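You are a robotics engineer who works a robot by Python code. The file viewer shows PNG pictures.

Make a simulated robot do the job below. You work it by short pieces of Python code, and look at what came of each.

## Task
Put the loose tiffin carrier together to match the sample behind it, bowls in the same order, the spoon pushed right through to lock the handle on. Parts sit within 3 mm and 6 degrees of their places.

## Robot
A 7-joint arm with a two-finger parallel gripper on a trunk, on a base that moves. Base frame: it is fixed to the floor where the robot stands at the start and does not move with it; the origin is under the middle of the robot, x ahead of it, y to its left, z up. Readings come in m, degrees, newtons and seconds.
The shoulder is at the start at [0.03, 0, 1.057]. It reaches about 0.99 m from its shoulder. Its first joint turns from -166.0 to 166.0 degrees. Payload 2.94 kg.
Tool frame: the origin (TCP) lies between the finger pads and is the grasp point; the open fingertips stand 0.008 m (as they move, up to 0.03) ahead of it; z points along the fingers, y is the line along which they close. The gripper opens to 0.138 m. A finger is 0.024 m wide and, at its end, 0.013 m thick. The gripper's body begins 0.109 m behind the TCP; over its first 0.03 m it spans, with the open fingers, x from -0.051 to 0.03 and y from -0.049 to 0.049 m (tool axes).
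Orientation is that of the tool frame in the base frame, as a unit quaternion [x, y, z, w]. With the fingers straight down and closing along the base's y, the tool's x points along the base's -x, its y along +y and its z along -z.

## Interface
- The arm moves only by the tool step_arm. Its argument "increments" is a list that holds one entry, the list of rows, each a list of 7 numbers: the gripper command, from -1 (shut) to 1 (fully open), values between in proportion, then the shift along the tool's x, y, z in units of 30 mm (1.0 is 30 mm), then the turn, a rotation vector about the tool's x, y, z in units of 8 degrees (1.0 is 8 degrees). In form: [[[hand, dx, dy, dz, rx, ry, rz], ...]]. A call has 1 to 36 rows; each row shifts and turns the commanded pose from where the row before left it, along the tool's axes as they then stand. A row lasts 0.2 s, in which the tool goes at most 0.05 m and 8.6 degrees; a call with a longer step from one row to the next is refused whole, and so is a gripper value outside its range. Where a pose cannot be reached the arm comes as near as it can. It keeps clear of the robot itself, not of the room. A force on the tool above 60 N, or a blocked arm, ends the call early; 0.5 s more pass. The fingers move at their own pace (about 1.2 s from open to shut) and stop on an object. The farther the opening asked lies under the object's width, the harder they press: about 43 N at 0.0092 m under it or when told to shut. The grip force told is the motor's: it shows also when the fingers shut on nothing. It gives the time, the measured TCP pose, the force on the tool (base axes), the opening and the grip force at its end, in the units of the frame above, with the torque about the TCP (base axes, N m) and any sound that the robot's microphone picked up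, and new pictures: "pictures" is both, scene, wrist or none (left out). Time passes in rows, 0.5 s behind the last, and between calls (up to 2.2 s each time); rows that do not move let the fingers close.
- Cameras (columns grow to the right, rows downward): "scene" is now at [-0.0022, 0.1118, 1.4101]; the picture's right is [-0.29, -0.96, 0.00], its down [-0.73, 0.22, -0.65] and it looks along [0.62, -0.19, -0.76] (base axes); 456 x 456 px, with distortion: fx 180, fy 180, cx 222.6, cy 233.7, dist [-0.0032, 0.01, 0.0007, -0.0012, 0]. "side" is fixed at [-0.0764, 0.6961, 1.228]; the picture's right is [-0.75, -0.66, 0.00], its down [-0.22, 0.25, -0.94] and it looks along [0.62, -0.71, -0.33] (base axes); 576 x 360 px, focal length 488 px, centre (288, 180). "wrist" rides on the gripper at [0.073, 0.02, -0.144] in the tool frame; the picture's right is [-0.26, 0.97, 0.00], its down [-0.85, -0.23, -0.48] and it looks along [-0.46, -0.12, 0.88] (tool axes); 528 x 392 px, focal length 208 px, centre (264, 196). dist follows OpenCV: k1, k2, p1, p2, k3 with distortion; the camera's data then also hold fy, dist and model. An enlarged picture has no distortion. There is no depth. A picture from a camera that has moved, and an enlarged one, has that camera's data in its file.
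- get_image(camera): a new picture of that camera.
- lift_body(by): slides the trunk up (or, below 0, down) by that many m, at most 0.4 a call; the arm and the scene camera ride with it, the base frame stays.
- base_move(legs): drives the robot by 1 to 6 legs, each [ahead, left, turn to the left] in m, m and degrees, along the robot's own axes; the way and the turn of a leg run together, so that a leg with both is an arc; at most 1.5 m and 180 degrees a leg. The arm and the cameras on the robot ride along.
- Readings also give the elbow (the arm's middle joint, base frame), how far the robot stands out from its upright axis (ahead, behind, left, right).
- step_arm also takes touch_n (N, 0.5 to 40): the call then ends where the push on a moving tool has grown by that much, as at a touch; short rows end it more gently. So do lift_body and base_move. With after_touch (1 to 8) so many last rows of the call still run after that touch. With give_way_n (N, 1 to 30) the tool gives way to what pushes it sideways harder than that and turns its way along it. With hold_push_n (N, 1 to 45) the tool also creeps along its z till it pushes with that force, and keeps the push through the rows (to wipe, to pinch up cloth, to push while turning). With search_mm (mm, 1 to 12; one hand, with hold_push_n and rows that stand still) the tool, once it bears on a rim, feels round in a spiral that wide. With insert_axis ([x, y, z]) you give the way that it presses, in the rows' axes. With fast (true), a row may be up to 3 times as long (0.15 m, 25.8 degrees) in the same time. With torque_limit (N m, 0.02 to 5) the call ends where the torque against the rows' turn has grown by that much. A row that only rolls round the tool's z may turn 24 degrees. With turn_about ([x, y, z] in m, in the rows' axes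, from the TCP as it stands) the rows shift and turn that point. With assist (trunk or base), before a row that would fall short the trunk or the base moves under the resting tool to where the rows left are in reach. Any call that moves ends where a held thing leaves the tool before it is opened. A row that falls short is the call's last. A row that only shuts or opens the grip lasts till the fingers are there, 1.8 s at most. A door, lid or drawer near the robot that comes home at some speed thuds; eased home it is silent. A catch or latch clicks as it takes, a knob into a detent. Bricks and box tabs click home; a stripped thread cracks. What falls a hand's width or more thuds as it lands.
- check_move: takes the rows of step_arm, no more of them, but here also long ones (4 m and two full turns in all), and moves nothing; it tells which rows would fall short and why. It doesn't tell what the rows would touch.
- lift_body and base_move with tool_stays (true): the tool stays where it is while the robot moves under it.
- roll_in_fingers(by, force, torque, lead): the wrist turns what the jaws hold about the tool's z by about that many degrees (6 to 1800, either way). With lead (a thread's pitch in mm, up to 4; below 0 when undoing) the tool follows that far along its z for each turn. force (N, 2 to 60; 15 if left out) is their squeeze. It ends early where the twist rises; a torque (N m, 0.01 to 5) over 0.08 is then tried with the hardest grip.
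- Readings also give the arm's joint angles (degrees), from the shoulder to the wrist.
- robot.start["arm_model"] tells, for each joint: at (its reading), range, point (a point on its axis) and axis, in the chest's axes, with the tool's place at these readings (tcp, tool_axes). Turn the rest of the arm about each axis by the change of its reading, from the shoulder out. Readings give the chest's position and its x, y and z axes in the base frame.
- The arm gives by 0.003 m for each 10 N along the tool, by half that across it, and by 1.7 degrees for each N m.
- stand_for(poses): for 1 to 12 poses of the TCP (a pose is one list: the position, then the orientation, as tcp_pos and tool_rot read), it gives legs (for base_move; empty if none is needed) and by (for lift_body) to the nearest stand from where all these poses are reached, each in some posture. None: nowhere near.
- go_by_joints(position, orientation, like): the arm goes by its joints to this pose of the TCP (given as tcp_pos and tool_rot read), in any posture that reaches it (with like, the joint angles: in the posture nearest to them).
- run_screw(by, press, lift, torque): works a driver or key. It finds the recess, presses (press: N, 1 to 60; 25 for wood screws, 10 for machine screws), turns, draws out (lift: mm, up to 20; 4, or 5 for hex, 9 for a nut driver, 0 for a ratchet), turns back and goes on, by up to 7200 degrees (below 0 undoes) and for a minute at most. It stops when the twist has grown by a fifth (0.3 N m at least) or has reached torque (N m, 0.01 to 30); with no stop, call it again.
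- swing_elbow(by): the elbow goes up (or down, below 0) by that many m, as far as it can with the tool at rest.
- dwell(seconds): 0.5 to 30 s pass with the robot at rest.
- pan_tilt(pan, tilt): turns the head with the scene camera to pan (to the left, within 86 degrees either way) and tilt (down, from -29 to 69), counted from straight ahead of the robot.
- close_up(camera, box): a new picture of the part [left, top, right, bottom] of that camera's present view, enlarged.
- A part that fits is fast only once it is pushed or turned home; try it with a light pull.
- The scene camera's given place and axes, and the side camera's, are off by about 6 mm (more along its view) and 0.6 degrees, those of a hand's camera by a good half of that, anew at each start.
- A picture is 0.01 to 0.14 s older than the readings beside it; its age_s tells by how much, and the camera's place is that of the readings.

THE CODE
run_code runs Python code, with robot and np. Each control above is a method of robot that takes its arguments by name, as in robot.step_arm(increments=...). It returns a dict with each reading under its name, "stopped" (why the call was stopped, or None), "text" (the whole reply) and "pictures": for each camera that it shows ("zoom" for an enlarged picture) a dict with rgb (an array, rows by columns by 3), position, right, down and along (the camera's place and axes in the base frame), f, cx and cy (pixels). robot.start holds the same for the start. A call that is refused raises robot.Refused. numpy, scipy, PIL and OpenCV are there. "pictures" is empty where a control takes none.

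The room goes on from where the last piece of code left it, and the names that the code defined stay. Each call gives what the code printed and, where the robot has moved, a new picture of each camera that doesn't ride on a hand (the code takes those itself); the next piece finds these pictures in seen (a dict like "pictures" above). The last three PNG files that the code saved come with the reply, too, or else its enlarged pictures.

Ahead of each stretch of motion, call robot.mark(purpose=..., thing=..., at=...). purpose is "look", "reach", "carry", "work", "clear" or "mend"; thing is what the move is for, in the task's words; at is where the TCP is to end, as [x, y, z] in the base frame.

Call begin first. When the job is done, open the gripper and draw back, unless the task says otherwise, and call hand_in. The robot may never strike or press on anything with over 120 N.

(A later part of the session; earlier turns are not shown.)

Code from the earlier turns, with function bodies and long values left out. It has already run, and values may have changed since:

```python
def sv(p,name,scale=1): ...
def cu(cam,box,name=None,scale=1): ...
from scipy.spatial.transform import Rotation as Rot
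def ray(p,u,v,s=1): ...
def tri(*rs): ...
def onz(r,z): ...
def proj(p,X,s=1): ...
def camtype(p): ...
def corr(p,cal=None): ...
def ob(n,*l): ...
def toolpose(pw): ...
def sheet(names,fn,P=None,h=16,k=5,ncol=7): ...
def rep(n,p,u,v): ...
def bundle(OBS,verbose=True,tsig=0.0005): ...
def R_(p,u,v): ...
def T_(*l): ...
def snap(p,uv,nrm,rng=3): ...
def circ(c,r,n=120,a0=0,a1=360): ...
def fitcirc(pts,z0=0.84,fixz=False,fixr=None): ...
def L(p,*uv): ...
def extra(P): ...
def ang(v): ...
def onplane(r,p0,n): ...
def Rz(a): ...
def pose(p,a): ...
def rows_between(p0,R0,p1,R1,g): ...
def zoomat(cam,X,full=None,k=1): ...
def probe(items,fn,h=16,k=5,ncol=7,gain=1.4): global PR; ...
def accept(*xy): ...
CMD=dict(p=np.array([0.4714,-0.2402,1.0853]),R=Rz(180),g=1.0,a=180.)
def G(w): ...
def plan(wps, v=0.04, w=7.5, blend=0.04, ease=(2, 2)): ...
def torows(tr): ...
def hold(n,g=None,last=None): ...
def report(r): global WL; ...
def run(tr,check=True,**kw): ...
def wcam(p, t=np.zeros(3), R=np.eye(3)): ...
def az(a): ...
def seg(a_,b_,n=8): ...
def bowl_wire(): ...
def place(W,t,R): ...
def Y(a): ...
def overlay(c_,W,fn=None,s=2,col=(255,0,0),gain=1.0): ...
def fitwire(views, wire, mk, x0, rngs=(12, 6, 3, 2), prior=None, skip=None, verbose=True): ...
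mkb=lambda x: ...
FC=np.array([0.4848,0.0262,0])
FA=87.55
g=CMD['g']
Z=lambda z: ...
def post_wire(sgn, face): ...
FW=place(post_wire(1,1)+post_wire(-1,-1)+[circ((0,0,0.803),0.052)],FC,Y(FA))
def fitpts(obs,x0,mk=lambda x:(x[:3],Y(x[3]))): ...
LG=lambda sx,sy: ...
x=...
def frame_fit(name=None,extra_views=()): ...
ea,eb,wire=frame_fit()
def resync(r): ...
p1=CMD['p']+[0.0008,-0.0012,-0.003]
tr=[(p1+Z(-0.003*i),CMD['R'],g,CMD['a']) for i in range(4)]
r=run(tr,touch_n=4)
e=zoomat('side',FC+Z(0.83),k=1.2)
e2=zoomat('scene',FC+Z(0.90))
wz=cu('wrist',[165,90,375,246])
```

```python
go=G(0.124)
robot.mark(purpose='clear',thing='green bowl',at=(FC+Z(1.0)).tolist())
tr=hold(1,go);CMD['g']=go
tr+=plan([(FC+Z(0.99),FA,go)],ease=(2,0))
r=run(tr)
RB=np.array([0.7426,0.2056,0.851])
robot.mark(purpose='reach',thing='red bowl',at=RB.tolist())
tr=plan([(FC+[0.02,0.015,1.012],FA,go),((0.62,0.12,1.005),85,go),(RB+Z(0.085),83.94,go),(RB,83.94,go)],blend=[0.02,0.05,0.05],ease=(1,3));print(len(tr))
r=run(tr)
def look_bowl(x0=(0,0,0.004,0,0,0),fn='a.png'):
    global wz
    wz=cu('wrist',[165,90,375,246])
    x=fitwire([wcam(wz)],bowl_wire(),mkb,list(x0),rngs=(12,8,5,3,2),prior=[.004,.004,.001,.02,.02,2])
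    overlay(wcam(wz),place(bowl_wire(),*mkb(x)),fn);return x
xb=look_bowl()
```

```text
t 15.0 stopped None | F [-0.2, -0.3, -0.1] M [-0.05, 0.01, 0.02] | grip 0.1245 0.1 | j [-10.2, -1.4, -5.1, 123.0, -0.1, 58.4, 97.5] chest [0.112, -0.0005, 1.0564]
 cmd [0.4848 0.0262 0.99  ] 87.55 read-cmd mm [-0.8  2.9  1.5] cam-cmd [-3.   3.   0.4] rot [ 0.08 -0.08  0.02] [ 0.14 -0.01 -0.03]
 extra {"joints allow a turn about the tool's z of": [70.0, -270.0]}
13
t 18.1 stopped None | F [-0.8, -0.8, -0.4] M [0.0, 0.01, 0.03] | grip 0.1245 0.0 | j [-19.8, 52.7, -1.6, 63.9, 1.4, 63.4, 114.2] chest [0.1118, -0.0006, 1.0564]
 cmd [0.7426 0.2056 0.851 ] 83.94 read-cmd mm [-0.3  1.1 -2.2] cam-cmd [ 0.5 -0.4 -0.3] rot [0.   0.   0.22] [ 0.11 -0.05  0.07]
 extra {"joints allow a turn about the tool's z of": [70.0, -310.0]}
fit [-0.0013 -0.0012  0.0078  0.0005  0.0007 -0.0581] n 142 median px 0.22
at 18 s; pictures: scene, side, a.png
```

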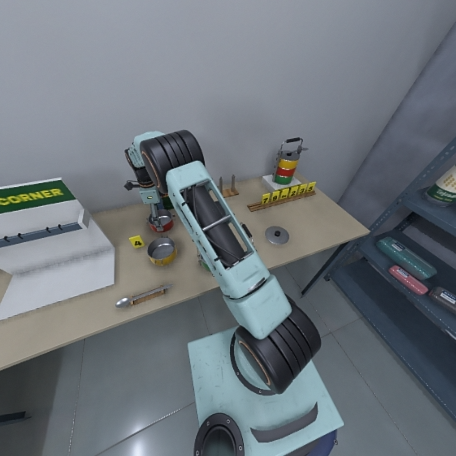

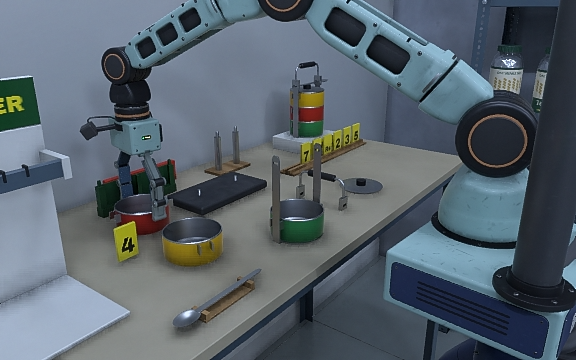

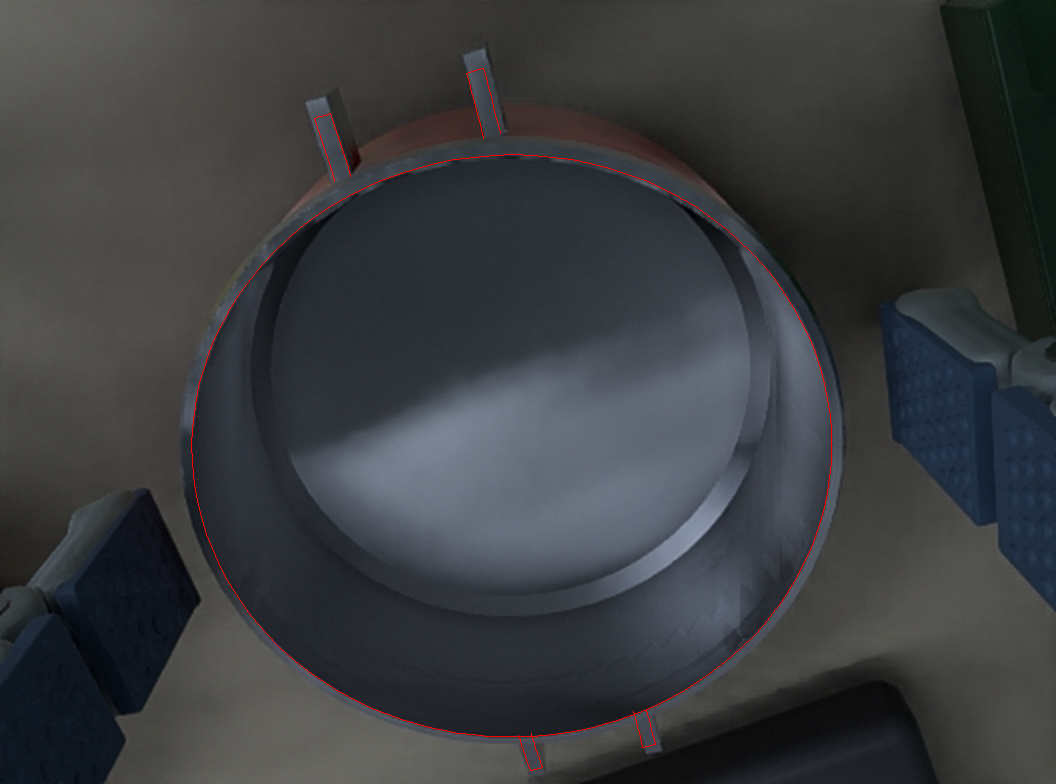

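```python
def bowl_wire():
    W=[circ((0,0,0),0.0512)]
    for sx in(1,-1):
        for sy in(1,-1):
            y0,y1=sy*0.01,sy*0.013;z=-0.0033
            W+=[seg((sx*.054,y0,z),(sx*.063,y0,z)),seg((sx*.054,y1,z),(sx*.063,y1,z)),seg((sx*.063,y0,z),(sx*.063,y1,z),4)]
    return W
ea=zoomat('side',FC+Z(0.95));eb=zoomat('side',FC+Z(0.83),k=1.2)
overlay(corr(ea),FW,'d.png')
g=G(0.096)
r=run(hold(1,g))
robot.mark(purpose='carry',thing='red bowl',at=(FC+Z(0.898)).tolist())
PL=FC+[0.0003,-0.001,0]
tr=plan([(CMD['p']+Z(0.10),84.5,g),((0.59,0.12,1.05),87,g),(PL+Z(1.047),FA,g),(PL+Z(1.029),FA,g)],blend=[0.06,0.05,0.016],ease=(2,3));print(len(tr))
r=run(tr)
def look_at_frame(z):
    global e,e2,xb
    xb=look_bowl();tw,Rw=toolpose(WL)
    BW=place(bowl_wire(),FC+Z(z),Y(FA))
    e=zoomat('side',FC+Z(z-0.03),k=1.2);overlay(corr(e),FW+BW,'b.png')
    e2=zoomat('scene',FC+Z(z-0.03));overlay(corr(e2),FW+BW,'c.png')
look_at_frame(1.025)
```

```text
t 18.8 stopped None | F [0.5, 0.2, 0.5] M [-0.02, 0.0, 0.01] | grip 0.1066 39.7 | j [-19.8, 52.7, -1.6, 63.8, 1.4, 63.5, 114.2] chest [0.1119, -0.0006, 1.0564]
 cmd [0.7426 0.2056 0.851 ] 83.94 read-cmd mm [-0.1  1.3 -1.7] cam-cmd [ 0.7 -0.2  0.2] rot [0.   0.   0.22] [0.11 0.01 0.07]
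 extra {'mean force': [0.52, 0.13, -0.03], "joints allow a turn about the tool's z of": [70.0, -310.0]}
14
t 20.1 stopped stopped in row 5: the held thing left the tool; the commanded pose is now the measured one | F [-0.5, -0.5, -0.2] M [0.01, -0.04, -0.02] | grip 0.0965 0.0 | j [-19.9, 39.1, -2.3, 68.4, 1.4, 72.4, 112.8] chest [0.1114, -0.0009, 1.0564]
 cmd [0.4851 0.0252 1.029 ] 87.55 read-cmd mm [223.  164.6 -57.9] cam-cmd [223.5 163.7 -59.2] rot [-0.   -0.16 -2.66] [ 0.07 -0.13 -2.63]
 extra {"joints allow a turn about the tool's z of": [70.0, -310.0], 'stopped in row 5': 'the held thing left the tool; the commanded pose is now the measured one'}
fit [ 0.0036  0.0011  0.0006 -0.0001 -0.      4.3571] n 36 median px 0.68
at 20 s; pictures: scene, side, a.png, b.png, c.png
```

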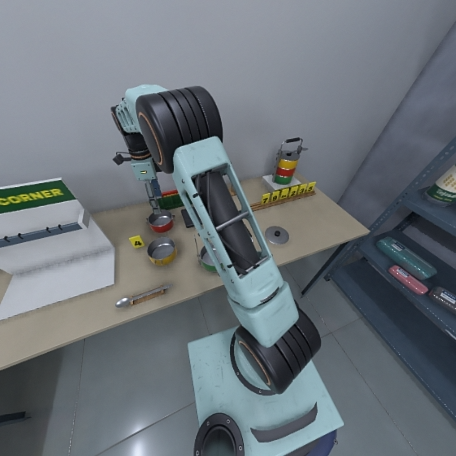

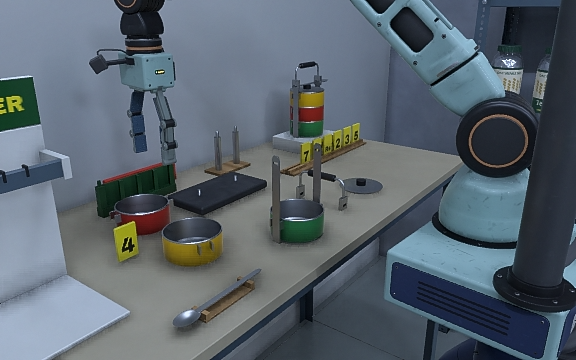

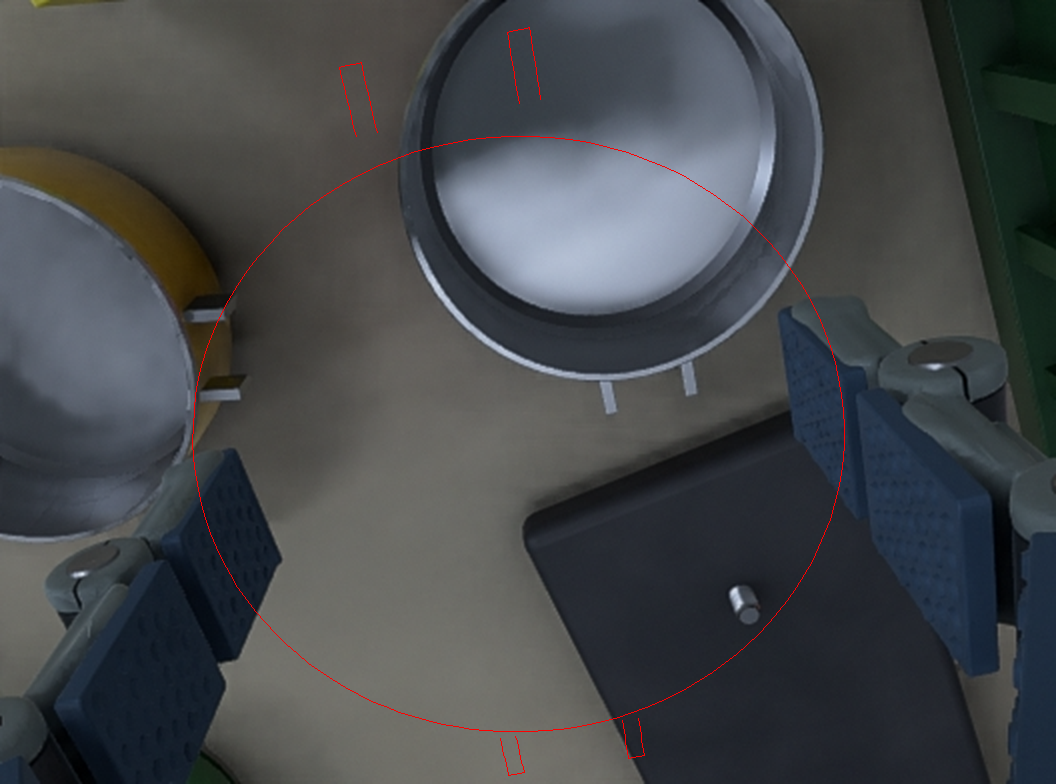

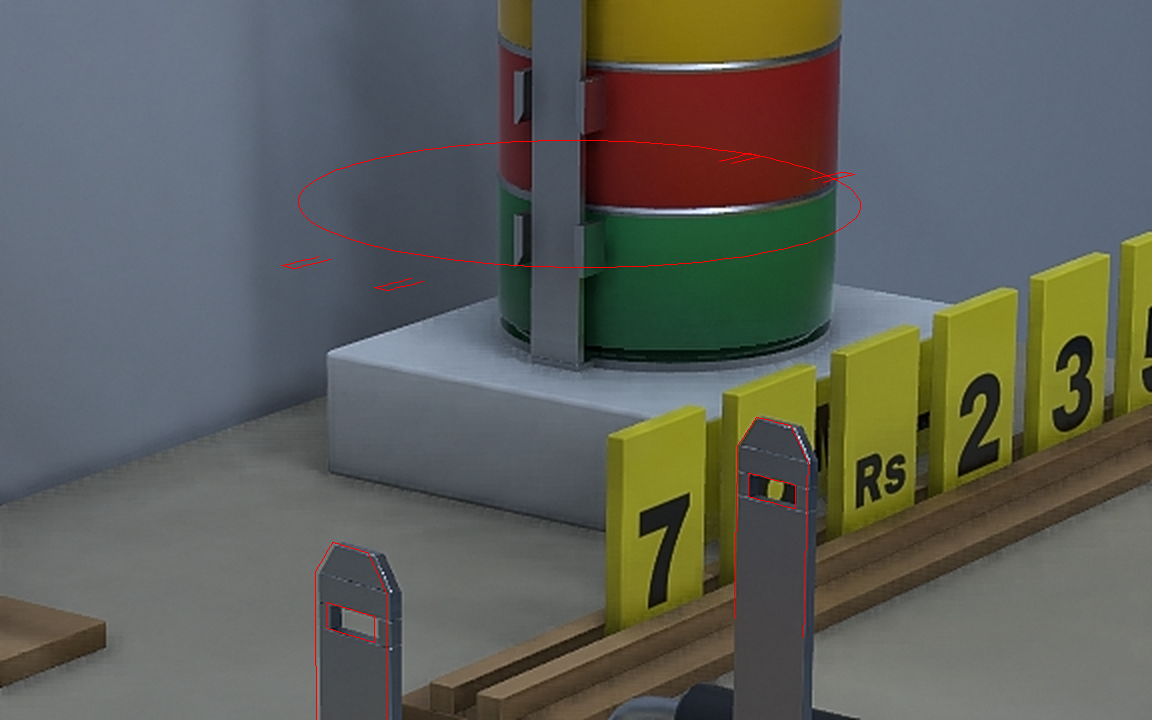

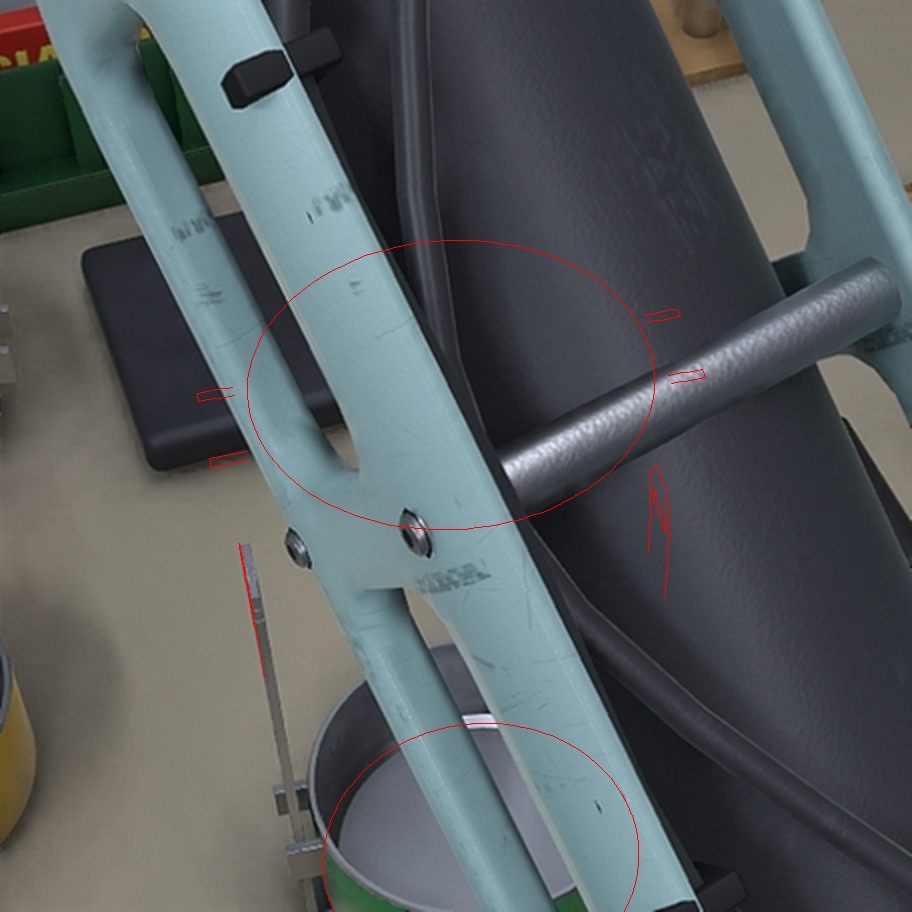

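```python
print(r['text'])
tw,Rw=toolpose(WL);Rr=Rot.from_quat(r['tool_rot']).as_matrix()
Rm=Rot.from_matrix([Rw,Rr]).mean().as_matrix()
CMD.update(p=resync(r),R=Rm,a=ang(Rm[:,0]));print(CMD)
BW=place(bowl_wire(),RB-Z(0.004),Y(83.94))
e=zoomat('side',RB-Z(0.02));overlay(corr(e),BW,'a.png')
e2=zoomat('scene',RB-Z(0.02));overlay(corr(e2),BW,'b.png')
e3=zoomat('wrist',RB,k=2);overlay(corr(e3),BW,'c.png')
```

```text
t: 20.1
tcp_pos: [0.7081, 0.1898, 0.9711]
tool_rot: [0.738, 0.675, 0.001, 0.001]
contact_force: [-0.5, -0.5, -0.2]
moment: [0.01, -0.04, -0.02]
gripper_width: 0.0965
gripper_force: 0.0
joint angles: [-19.9, 39.1, -2.3, 68.4, 1.4, 72.4, 112.8]
elbow: [0.3791, 0.0823, 1.3146]
joints allow a turn about the tool's z of: [70.0, -310.0]
trunk travel left (down, up): [-0.277, 0.177]
robot x, y, heading: [0.1087, 0.001, -0.2]
stands out: [0.668, 0.283, 0.285, 0.283]
chest position: [0.1114, -0.0009, 1.0564]
chest axes: [[1.0, 0.0, 0.0006], [0.0, 1.0, 0.0004], [-0.0006, -0.0004, 1.0]]
head pan, tilt: [-16.6, 49.6]
stopped in row 5: the held thing left the tool; the commanded pose is now the measured one
{'p': array([0.7084, 0.1894, 0.9704]), 'R': array([[ 0.0888,  0.996 ,  0.0025],
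       [ 0.996 , -0.0888,  0.0005],
       [ 0.0007,  0.0025, -1.    ]]), 'g': np.float64(0.3913043478260869), 'a': np.float64(84.90570755863268)}
at 20 s; pictures: a.png, b.png, c.png
```

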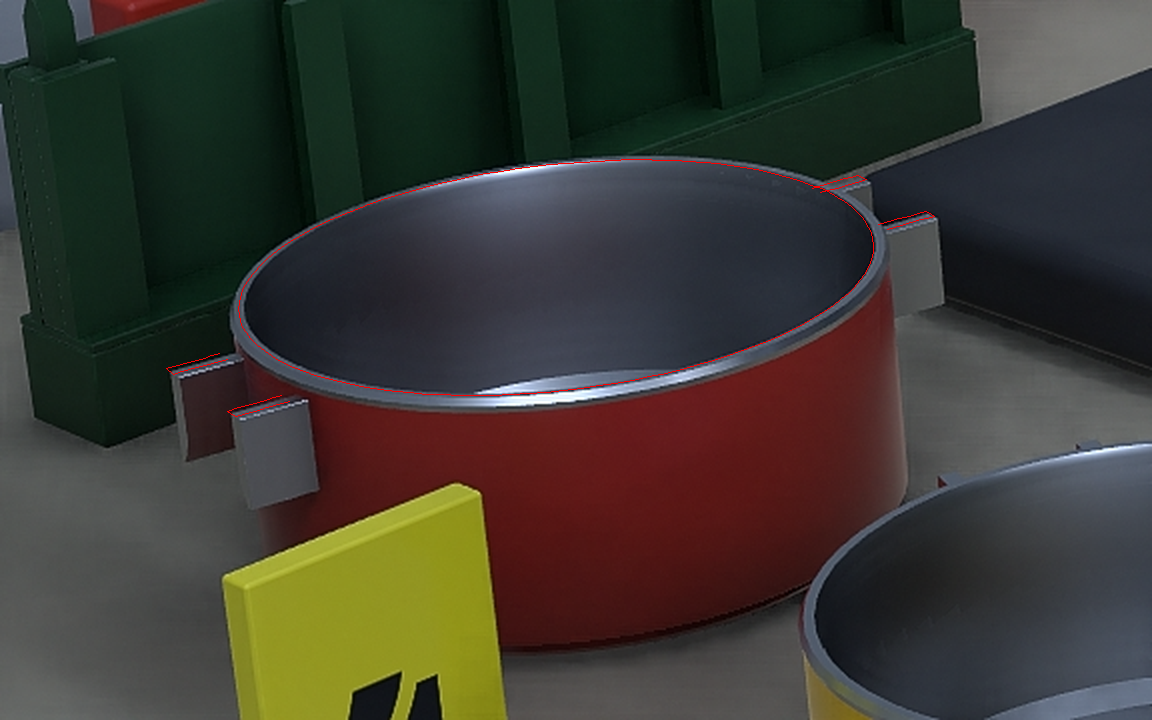

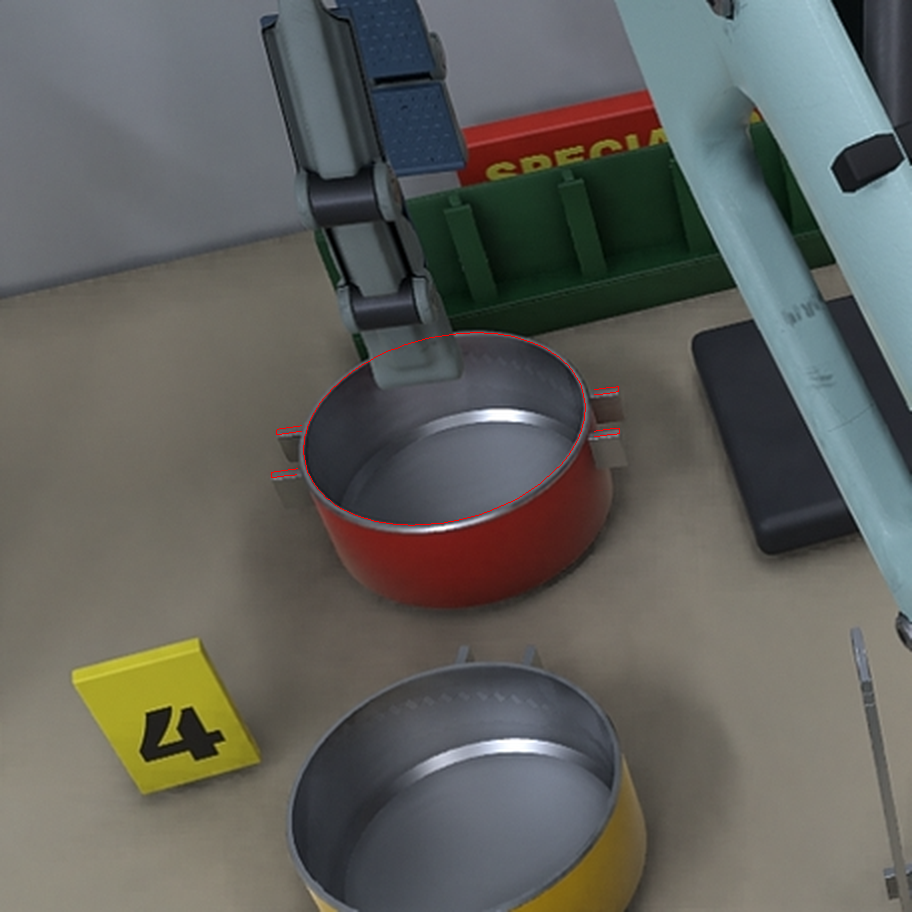

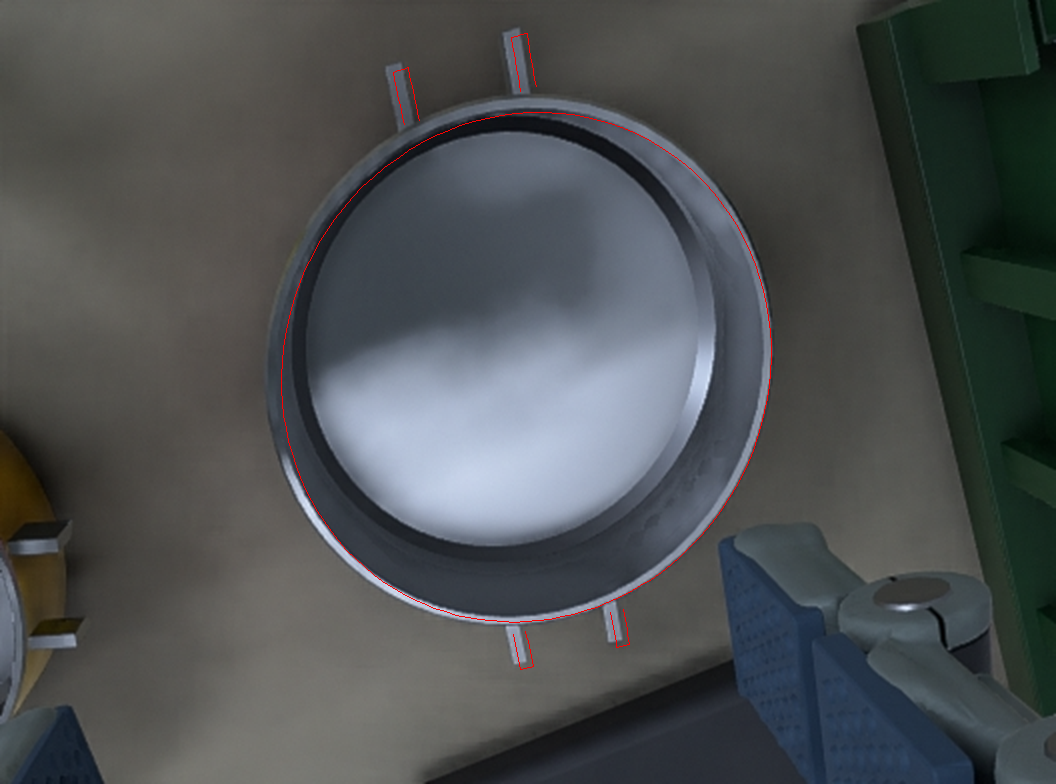

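```python
RB2=np.array([0.7418,0.2056,0.842])
robot.mark(purpose='mend',thing='red bowl',at=RB2.tolist())
tr=plan([(RB2+Z(0.075),83.94,go),(RB2,83.94,go)],v=0.03,blend=0.035,ease=(1,3));print(len(tr))
r=run(tr)
xb=look_bowl((0,0,-0.005,0,0,0))
e=zoomat('side',RB,k=1.2);sv(e,'b.png',2)
```

```text
7
t 22.0 stopped None | F [-0.7, -0.5, -0.2] M [0.01, -0.02, -0.01] | grip 0.1238 0.1 | j [-20.5, 53.4, -2.8, 64.0, 2.4, 62.9, 113.9] chest [0.1118, -0.0006, 1.0564]
 cmd [0.7418 0.2056 0.842 ] 83.94 read-cmd mm [ 1.2  0.6 -0.3] cam-cmd [ 1.5  0.  -0.6] rot [-0.23  0.26 -0.1 ] [-0.13  0.06 -0.24]
 extra {"joints allow a turn about the tool's z of": [70.0, -310.0]}
fit [ 0.0009 -0.0011 -0.0059 -0.0001  0.0007  0.025 ] n 145 median px 0.22
at 22 s; pictures: scene, side, a.png, b.png
```

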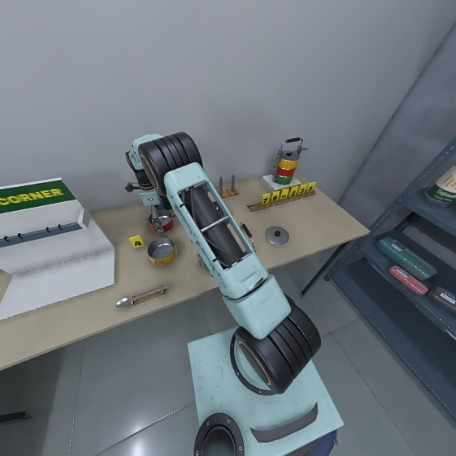

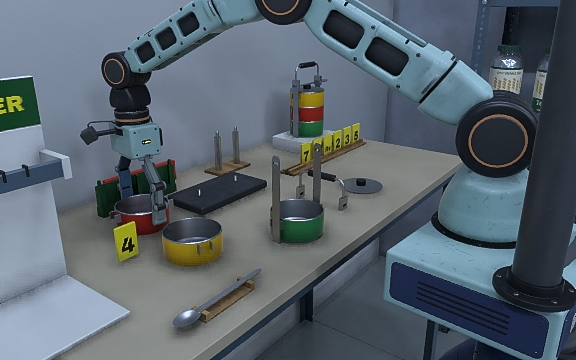

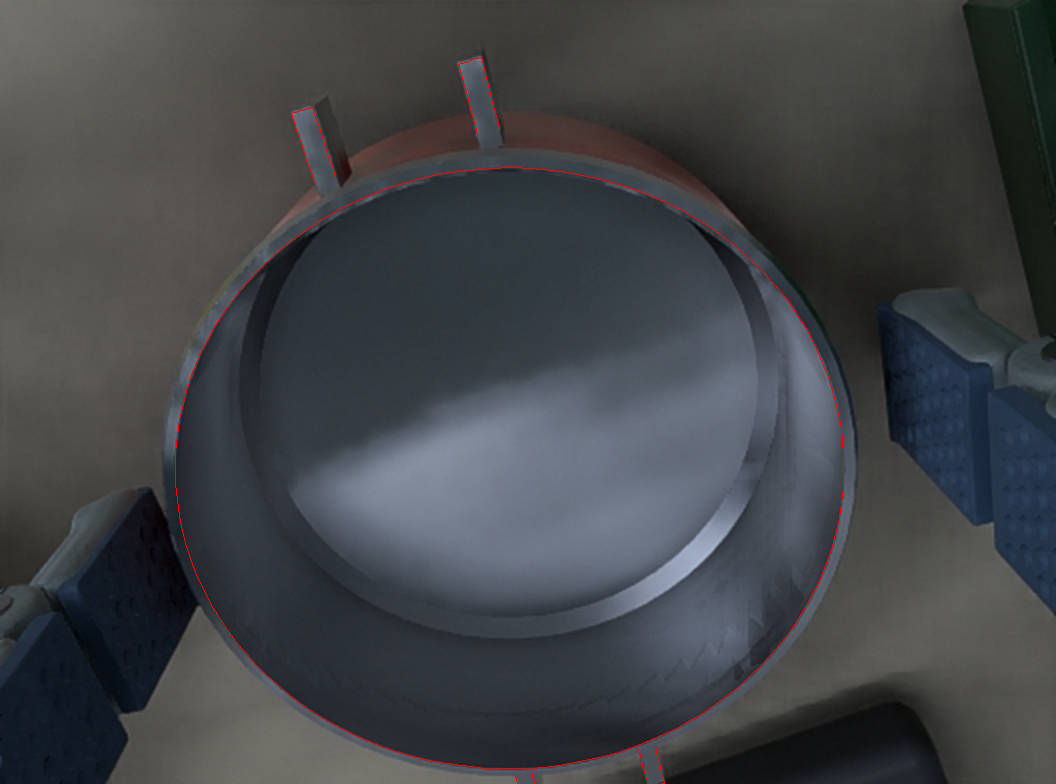

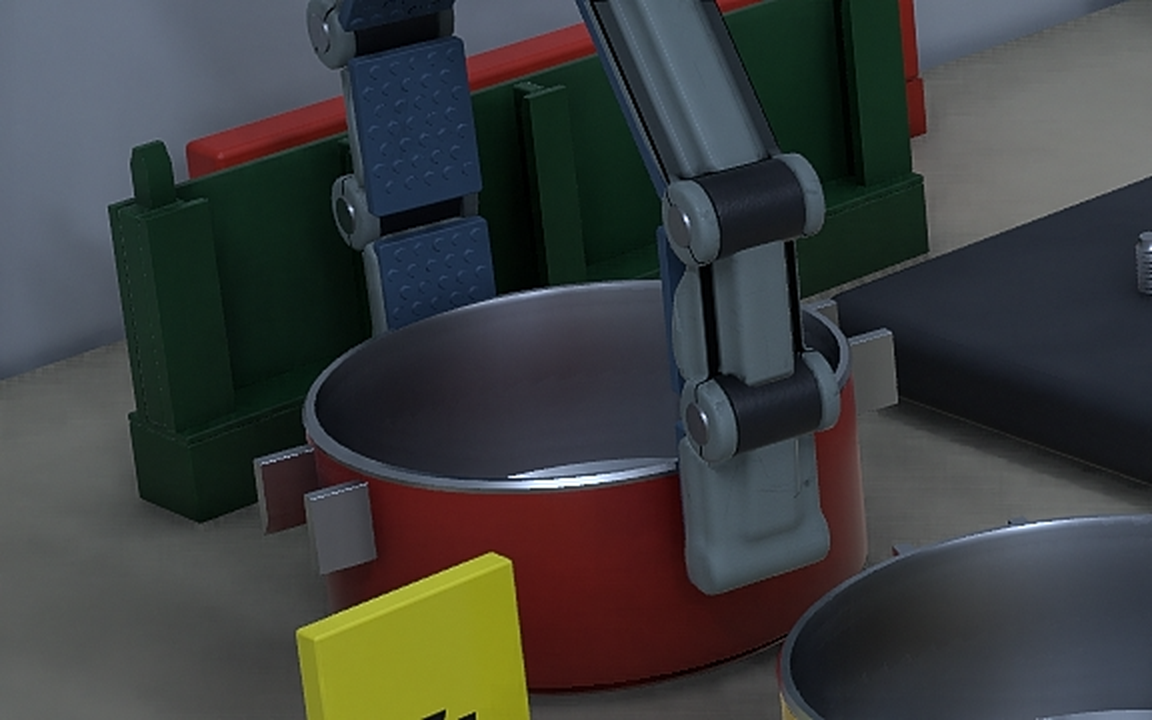

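```python
g=-1.0
r=run(hold(1,g))
robot.mark(purpose='carry',thing='red bowl',at=(FC+Z(0.889)).tolist())
r=run(plan([(CMD['p']+Z(0.02),CMD['a'],g)],v=0.008,ease=(2,0)))
xb=look_bowl((0,0,-0.005,0,0,0))
e=zoomat('side',RB,k=1.2);sv(e,'b.png',2)
```

```text
t 23.1 stopped None | F [-0.2, -0.8, -0.8] M [0.01, 0.03, 0.01] | grip 0.1063 42.1 | j [-20.5, 53.4, -2.8, 64.0, 2.4, 62.9, 113.9] chest [0.1119, -0.0006, 1.0564]
 cmd [0.7418 0.2056 0.842 ] 83.94 read-cmd mm [1.1 0.7 0. ] cam-cmd [ 1.4  0.1 -0.3] rot [-0.23  0.26 -0.1 ] [-0.12  0.09 -0.24]
 extra {'mean force': [0.12, -0.05, 0.27], "joints allow a turn about the tool's z of": [70.0, -310.0]}
t 24.4 stopped None | F [-0.5, -0.7, -1.8] M [0.02, 0.02, 0.02] | grip 0.1063 42.1 | j [-20.7, 51.9, -2.9, 63.4, 2.5, 64.9, 114.0] chest [0.112, -0.0006, 1.0564]
 cmd [0.7418 0.2056 0.862 ] 83.94 read-cmd mm [-1.1  1.9 -1.1] cam-cmd [-0.5  2.  -1.1] rot [-0.23  0.26 -0.1 ] [-0.06  0.08 -0.03]
 extra {"joints allow a turn about the tool's z of": [70.0, -310.0]}
fit [ 0.0009 -0.0001 -0.0057  0.      0.0009 -0.0018] n 150 median px 0.19
at 24 s; pictures: scene, side, a.png, b.png
```

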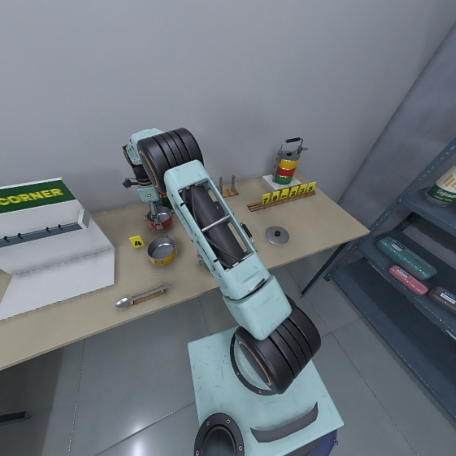

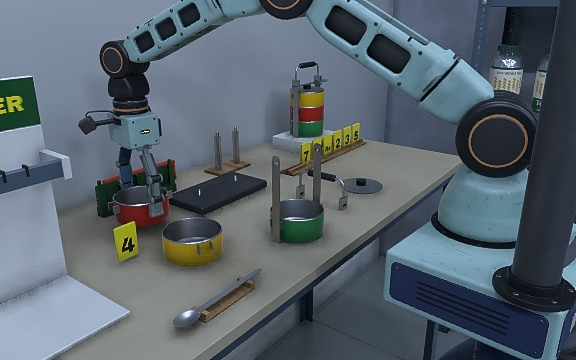

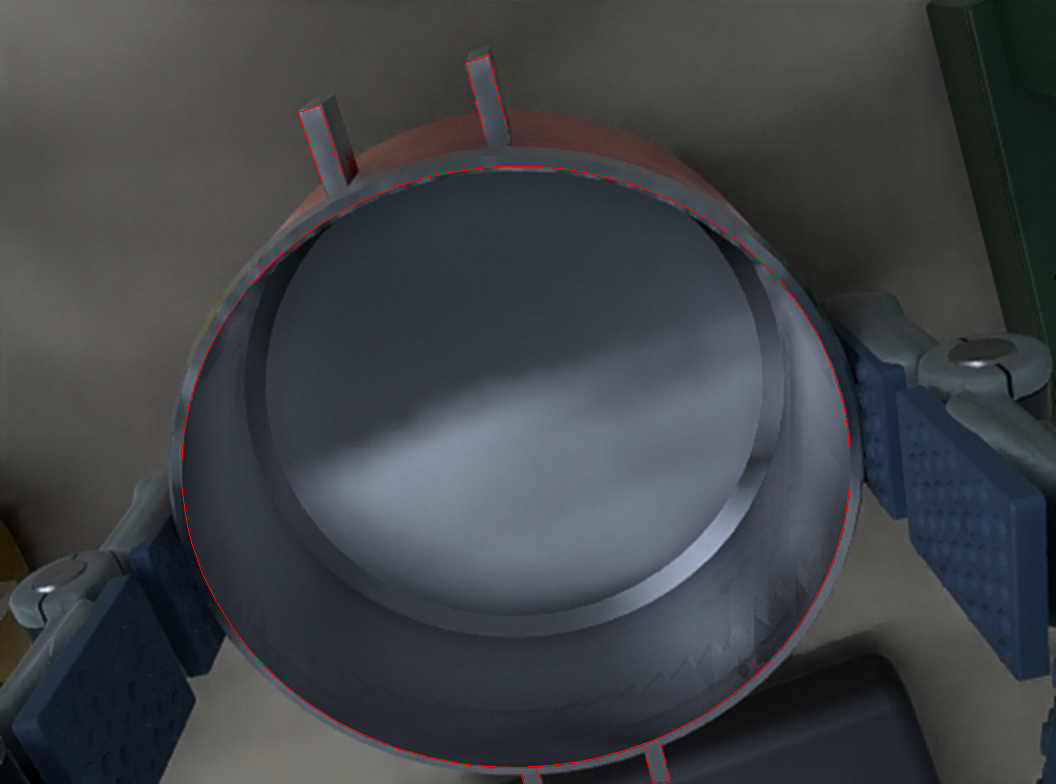

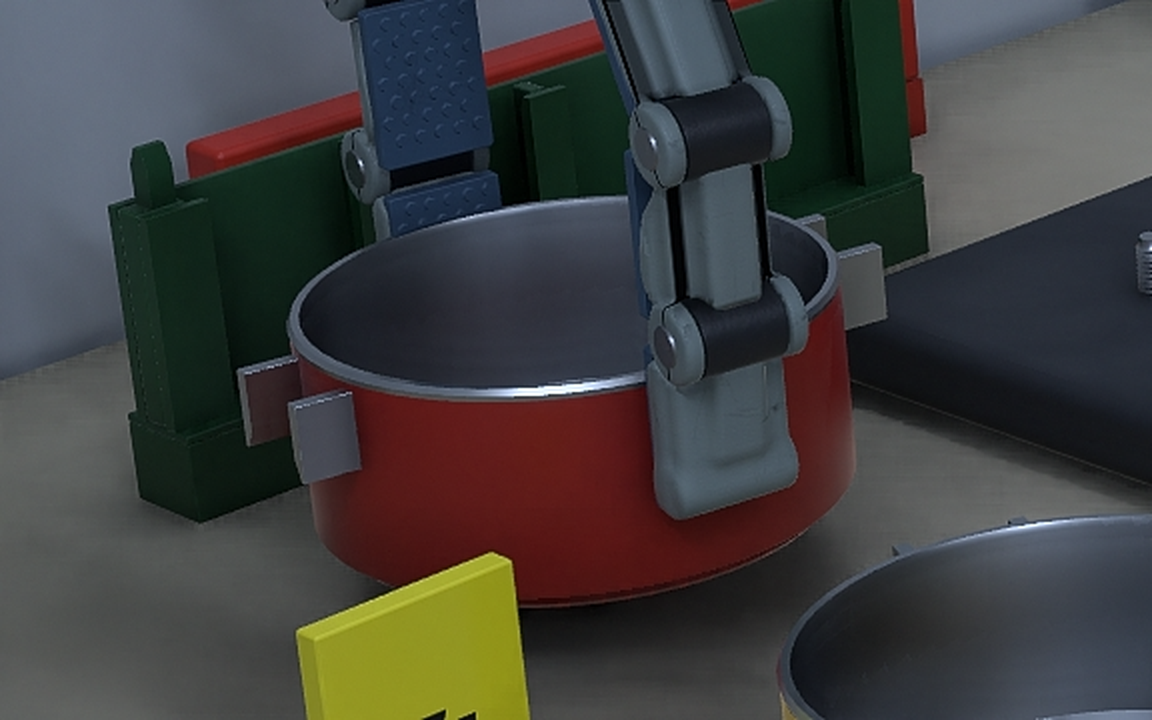

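```python
PL=FC+[-0.0008,-0.0015,0]
tr=plan([(CMD['p']+Z(0.075),84.5,g),((0.59,0.12,1.041),87,g),(PL+Z(1.038),FA,g),(PL+Z(1.02),FA,g)],v=0.033,blend=[0.05,0.05,0.016],ease=(2,3));print(len(tr))
r=run(tr)
look_at_frame(1.025)
def bowl_world(z,views):
    mk=lambda x:(x[:3],Y(x[3]))
    tw,Rw=toolpose(WL);x0=np.r_[resync(r)+Rw@xb[:3],CMD['a']-xb[5]]
    x=fitwire([corr(v) for v in views],bowl_wire(),mk,x0,rngs=(4,3,2),verbose=False)
    print('bowl by readings',(x0[:3]-FC)*1000,x0[3],' by cams',(x[:3]-FC)*1000,x[3]);return x
bowl_world(1.025,[e,e2])
```

```text
16
t 27.9 stopped None | F [0.1, -0.1, -0.5] M [-0.03, 0.02, 0.04] | grip 0.1063 42.5 | j [-13.5, -3.1, -8.7, 119.9, -0.5, 63.2, 97.8] chest [0.1119, -0.0006, 1.0564]
 cmd [0.484  0.0247 1.02  ] 87.55 read-cmd mm [-1.4  2.1 -1.6] cam-cmd [-1.7 -0.1 -1.7] rot [ 0.   0.  -0.3] [-0.06  0.06 -0.4 ]
 extra {"joints allow a turn about the tool's z of": [70.0, -270.0]}
fit [-0.0002 -0.0002  0.0018 -0.0002  0.0011 -0.2321] n 86 median px 0.63
bowl by readings [  -2.5495   -0.7011 1016.5158] 87.78207222526872  by cams [  -1.3335   -0.0098 1016.9048] 85.77007551768085
at 28 s; pictures: scene, side, a.png, b.png, c.png
```

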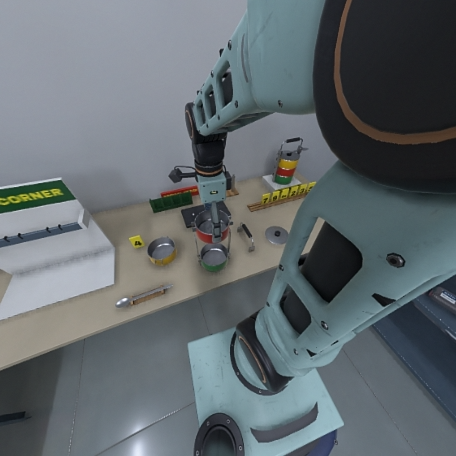

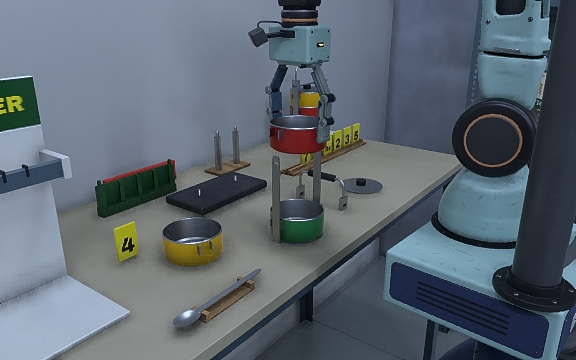

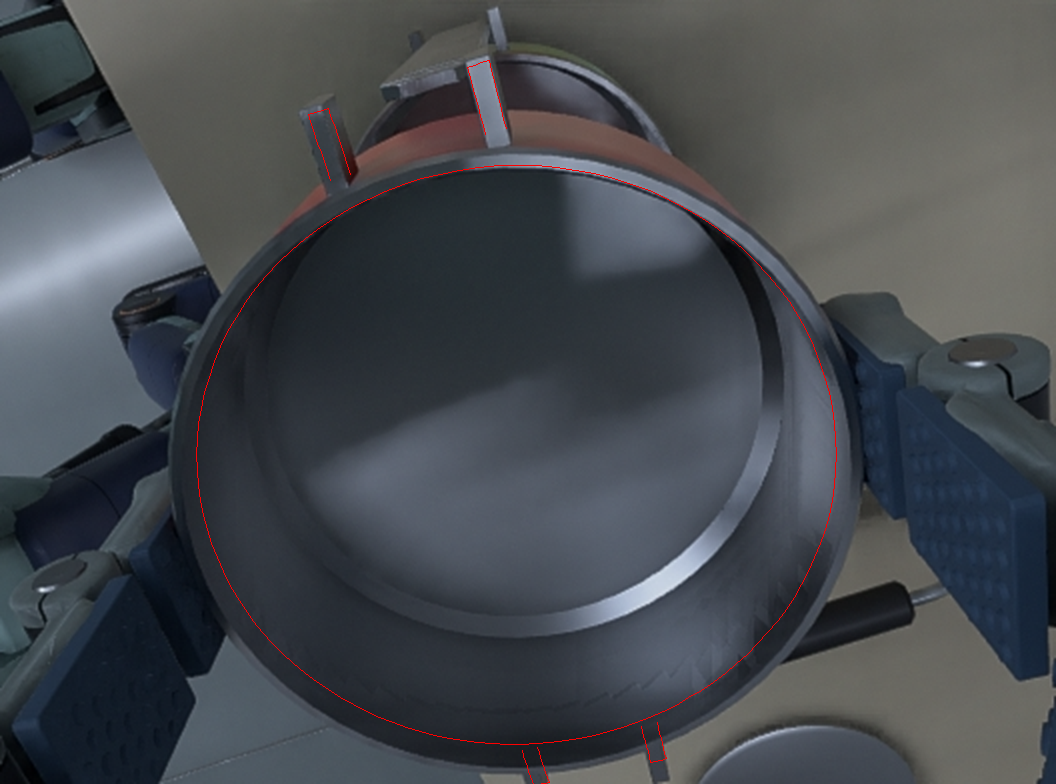

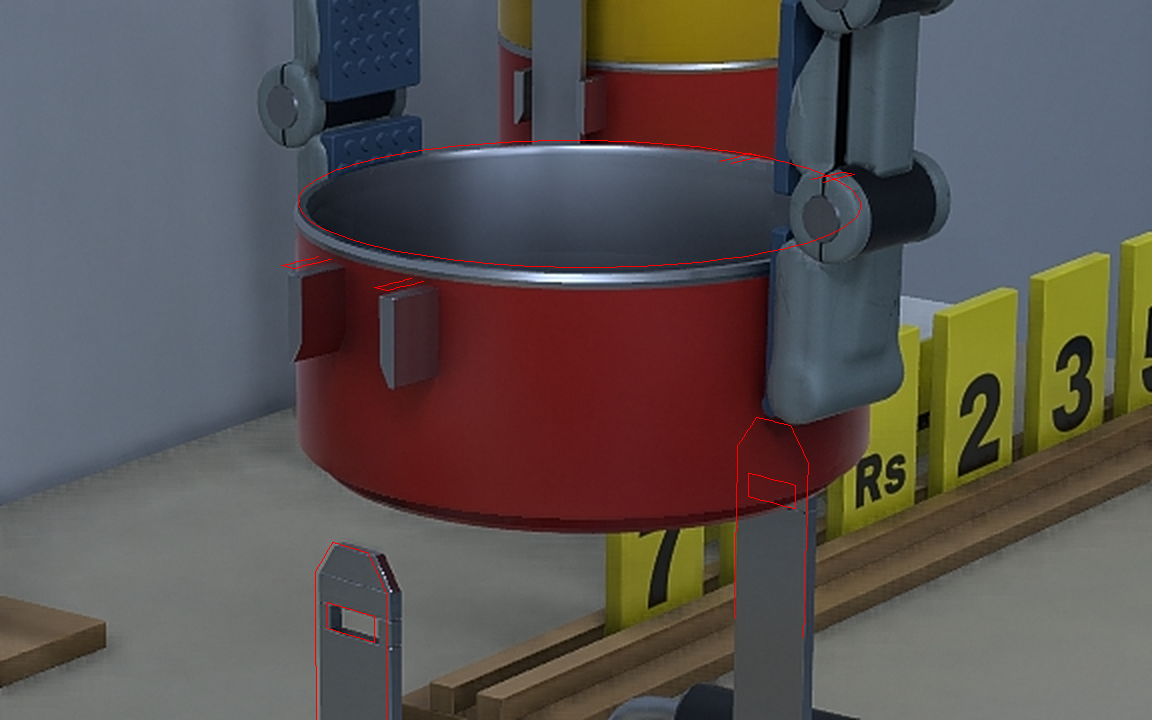

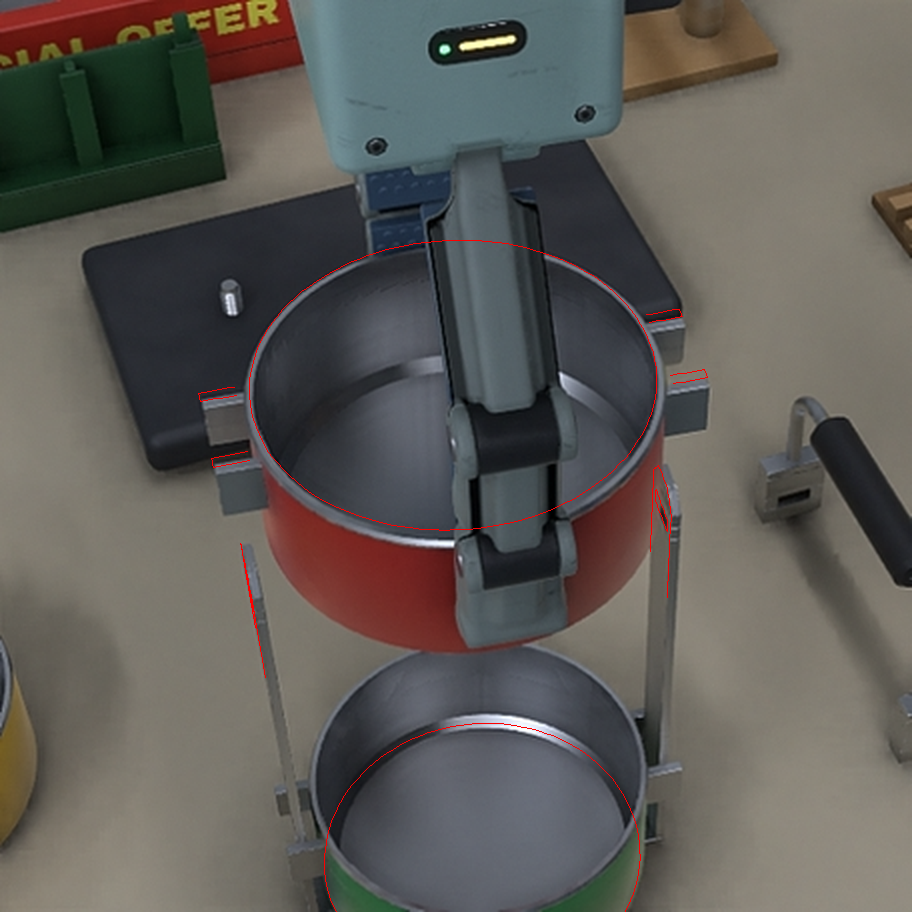

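```python
x=fitpts([(LG(1,-1),e,294,277),(LG(1,1),e,387,296),(LG(1,-1),e2,201,403),(LG(1,1),e2,216,468),(LG(-1,-1),e2,683,321),(LG(-1,1),e2,708,382)],[*FC[:2],1.024,FA])
print(x,(x[:3]-FC)*1000)
xf=fitpts([((.058,0,.972),e,360,548),((.058,0,.972),e2,248,556),((-.058,0,.972),e2,668,476),((-.0565,-.009,.94),e,738,590)],[*FC[:2],FA],mk=lambda x:(np.r_[x[:2],0],Y(x[2])))
print(xf,(xf[:2]-FC[:2])*1000)
xg=fitpts([(LG(1,-1),e2,275,791),(LG(1,1),e2,289,850),(LG(-1,1),e2,681,767)],[*FC[:2],FA],mk=lambda x:(np.r_[x[:2],0.85],Y(x[2])))
print('green',xg,(xg[:2]-FC[:2])*1000)
```

```text
resid [-0.4 -1.9 -0.8  1.3  1.4  1.1 -1.3  1.3  0.9 -0.4  0.4 -0.7]
[ 0.4836  0.026   1.0238 87.3296] [  -1.2433   -0.1696 1023.763 ]
resid [ -1.9   0.7  -1.3   3.4  -0.8   5.2   0.9 -17.2]
[ 0.4834  0.0272 87.3725] [-1.3626  0.9519]
resid [ 0.4 -0.6 -1.7  0.9  1.4 -0.6]
green [ 0.4843  0.0259 87.7431] [-0.4544 -0.3271]
at 28 s; pictures: none, as the robot has not moved
```

```python
def chain(*legs):
    sav=dict(CMD);tr=[]
    for wps,kw in legs:
        tr+=plan(wps,**kw);CMD.update(p=tr[-1][0],a=tr[-1][3],g=tr[-1][2])
    CMD.update(sav);return tr
PL=PL+[0.0003,0,0];PA=FA+0.2
r=run(chain(([(PL+Z(0.976),PA,g)],dict(v=0.012,ease=(1,0))),([(PL+Z(0.897),PA,g)],dict(v=0.02,ease=(0,3)))))
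e=zoomat('side',FC+Z(0.87),k=1.2);e2=zoomat('scene',FC+Z(0.90))
xb=look_bowl((0.0009,0,-0.0057,0,0,0))
x=bowl_world(0.9,[e,e2])
BW=place(bowl_wire(),x[:3],Y(x[3]))
overlay(corr(e),FW+BW,'b.png');overlay(corr(e2),FW+BW,'c.png')
```

```text
t 30.6 stopped None | F [0.5, 0.1, -0.1] M [0.0, -0.03, 0.01] | grip 0.1063 42.5 | j [-12.6, 8.6, -8.6, 130.2, 1.9, 41.4, 94.9] chest [0.1119, -0.0006, 1.0564]
 cmd [0.4843 0.0247 0.897 ] 87.75 read-cmd mm [-0.4  1.  -1.2] cam-cmd [-0.3  0.4 -2. ] rot [ 0.08  0.08 -0.02] [-0.03  0.14 -0.03]
 extra {"joints allow a turn about the tool's z of": [80.0, -280.0]}
fit [ 0.0014 -0.0006 -0.0078 -0.      0.      0.5592] n 130 median px 0.51
bowl by readings [ -1.4371   0.6684 903.233 ] 87.19076535437559  by cams [ -0.8157  -0.2219 901.7518] 87.87620810518995
at 31 s; pictures: scene, side, a.png, b.png, c.png
```

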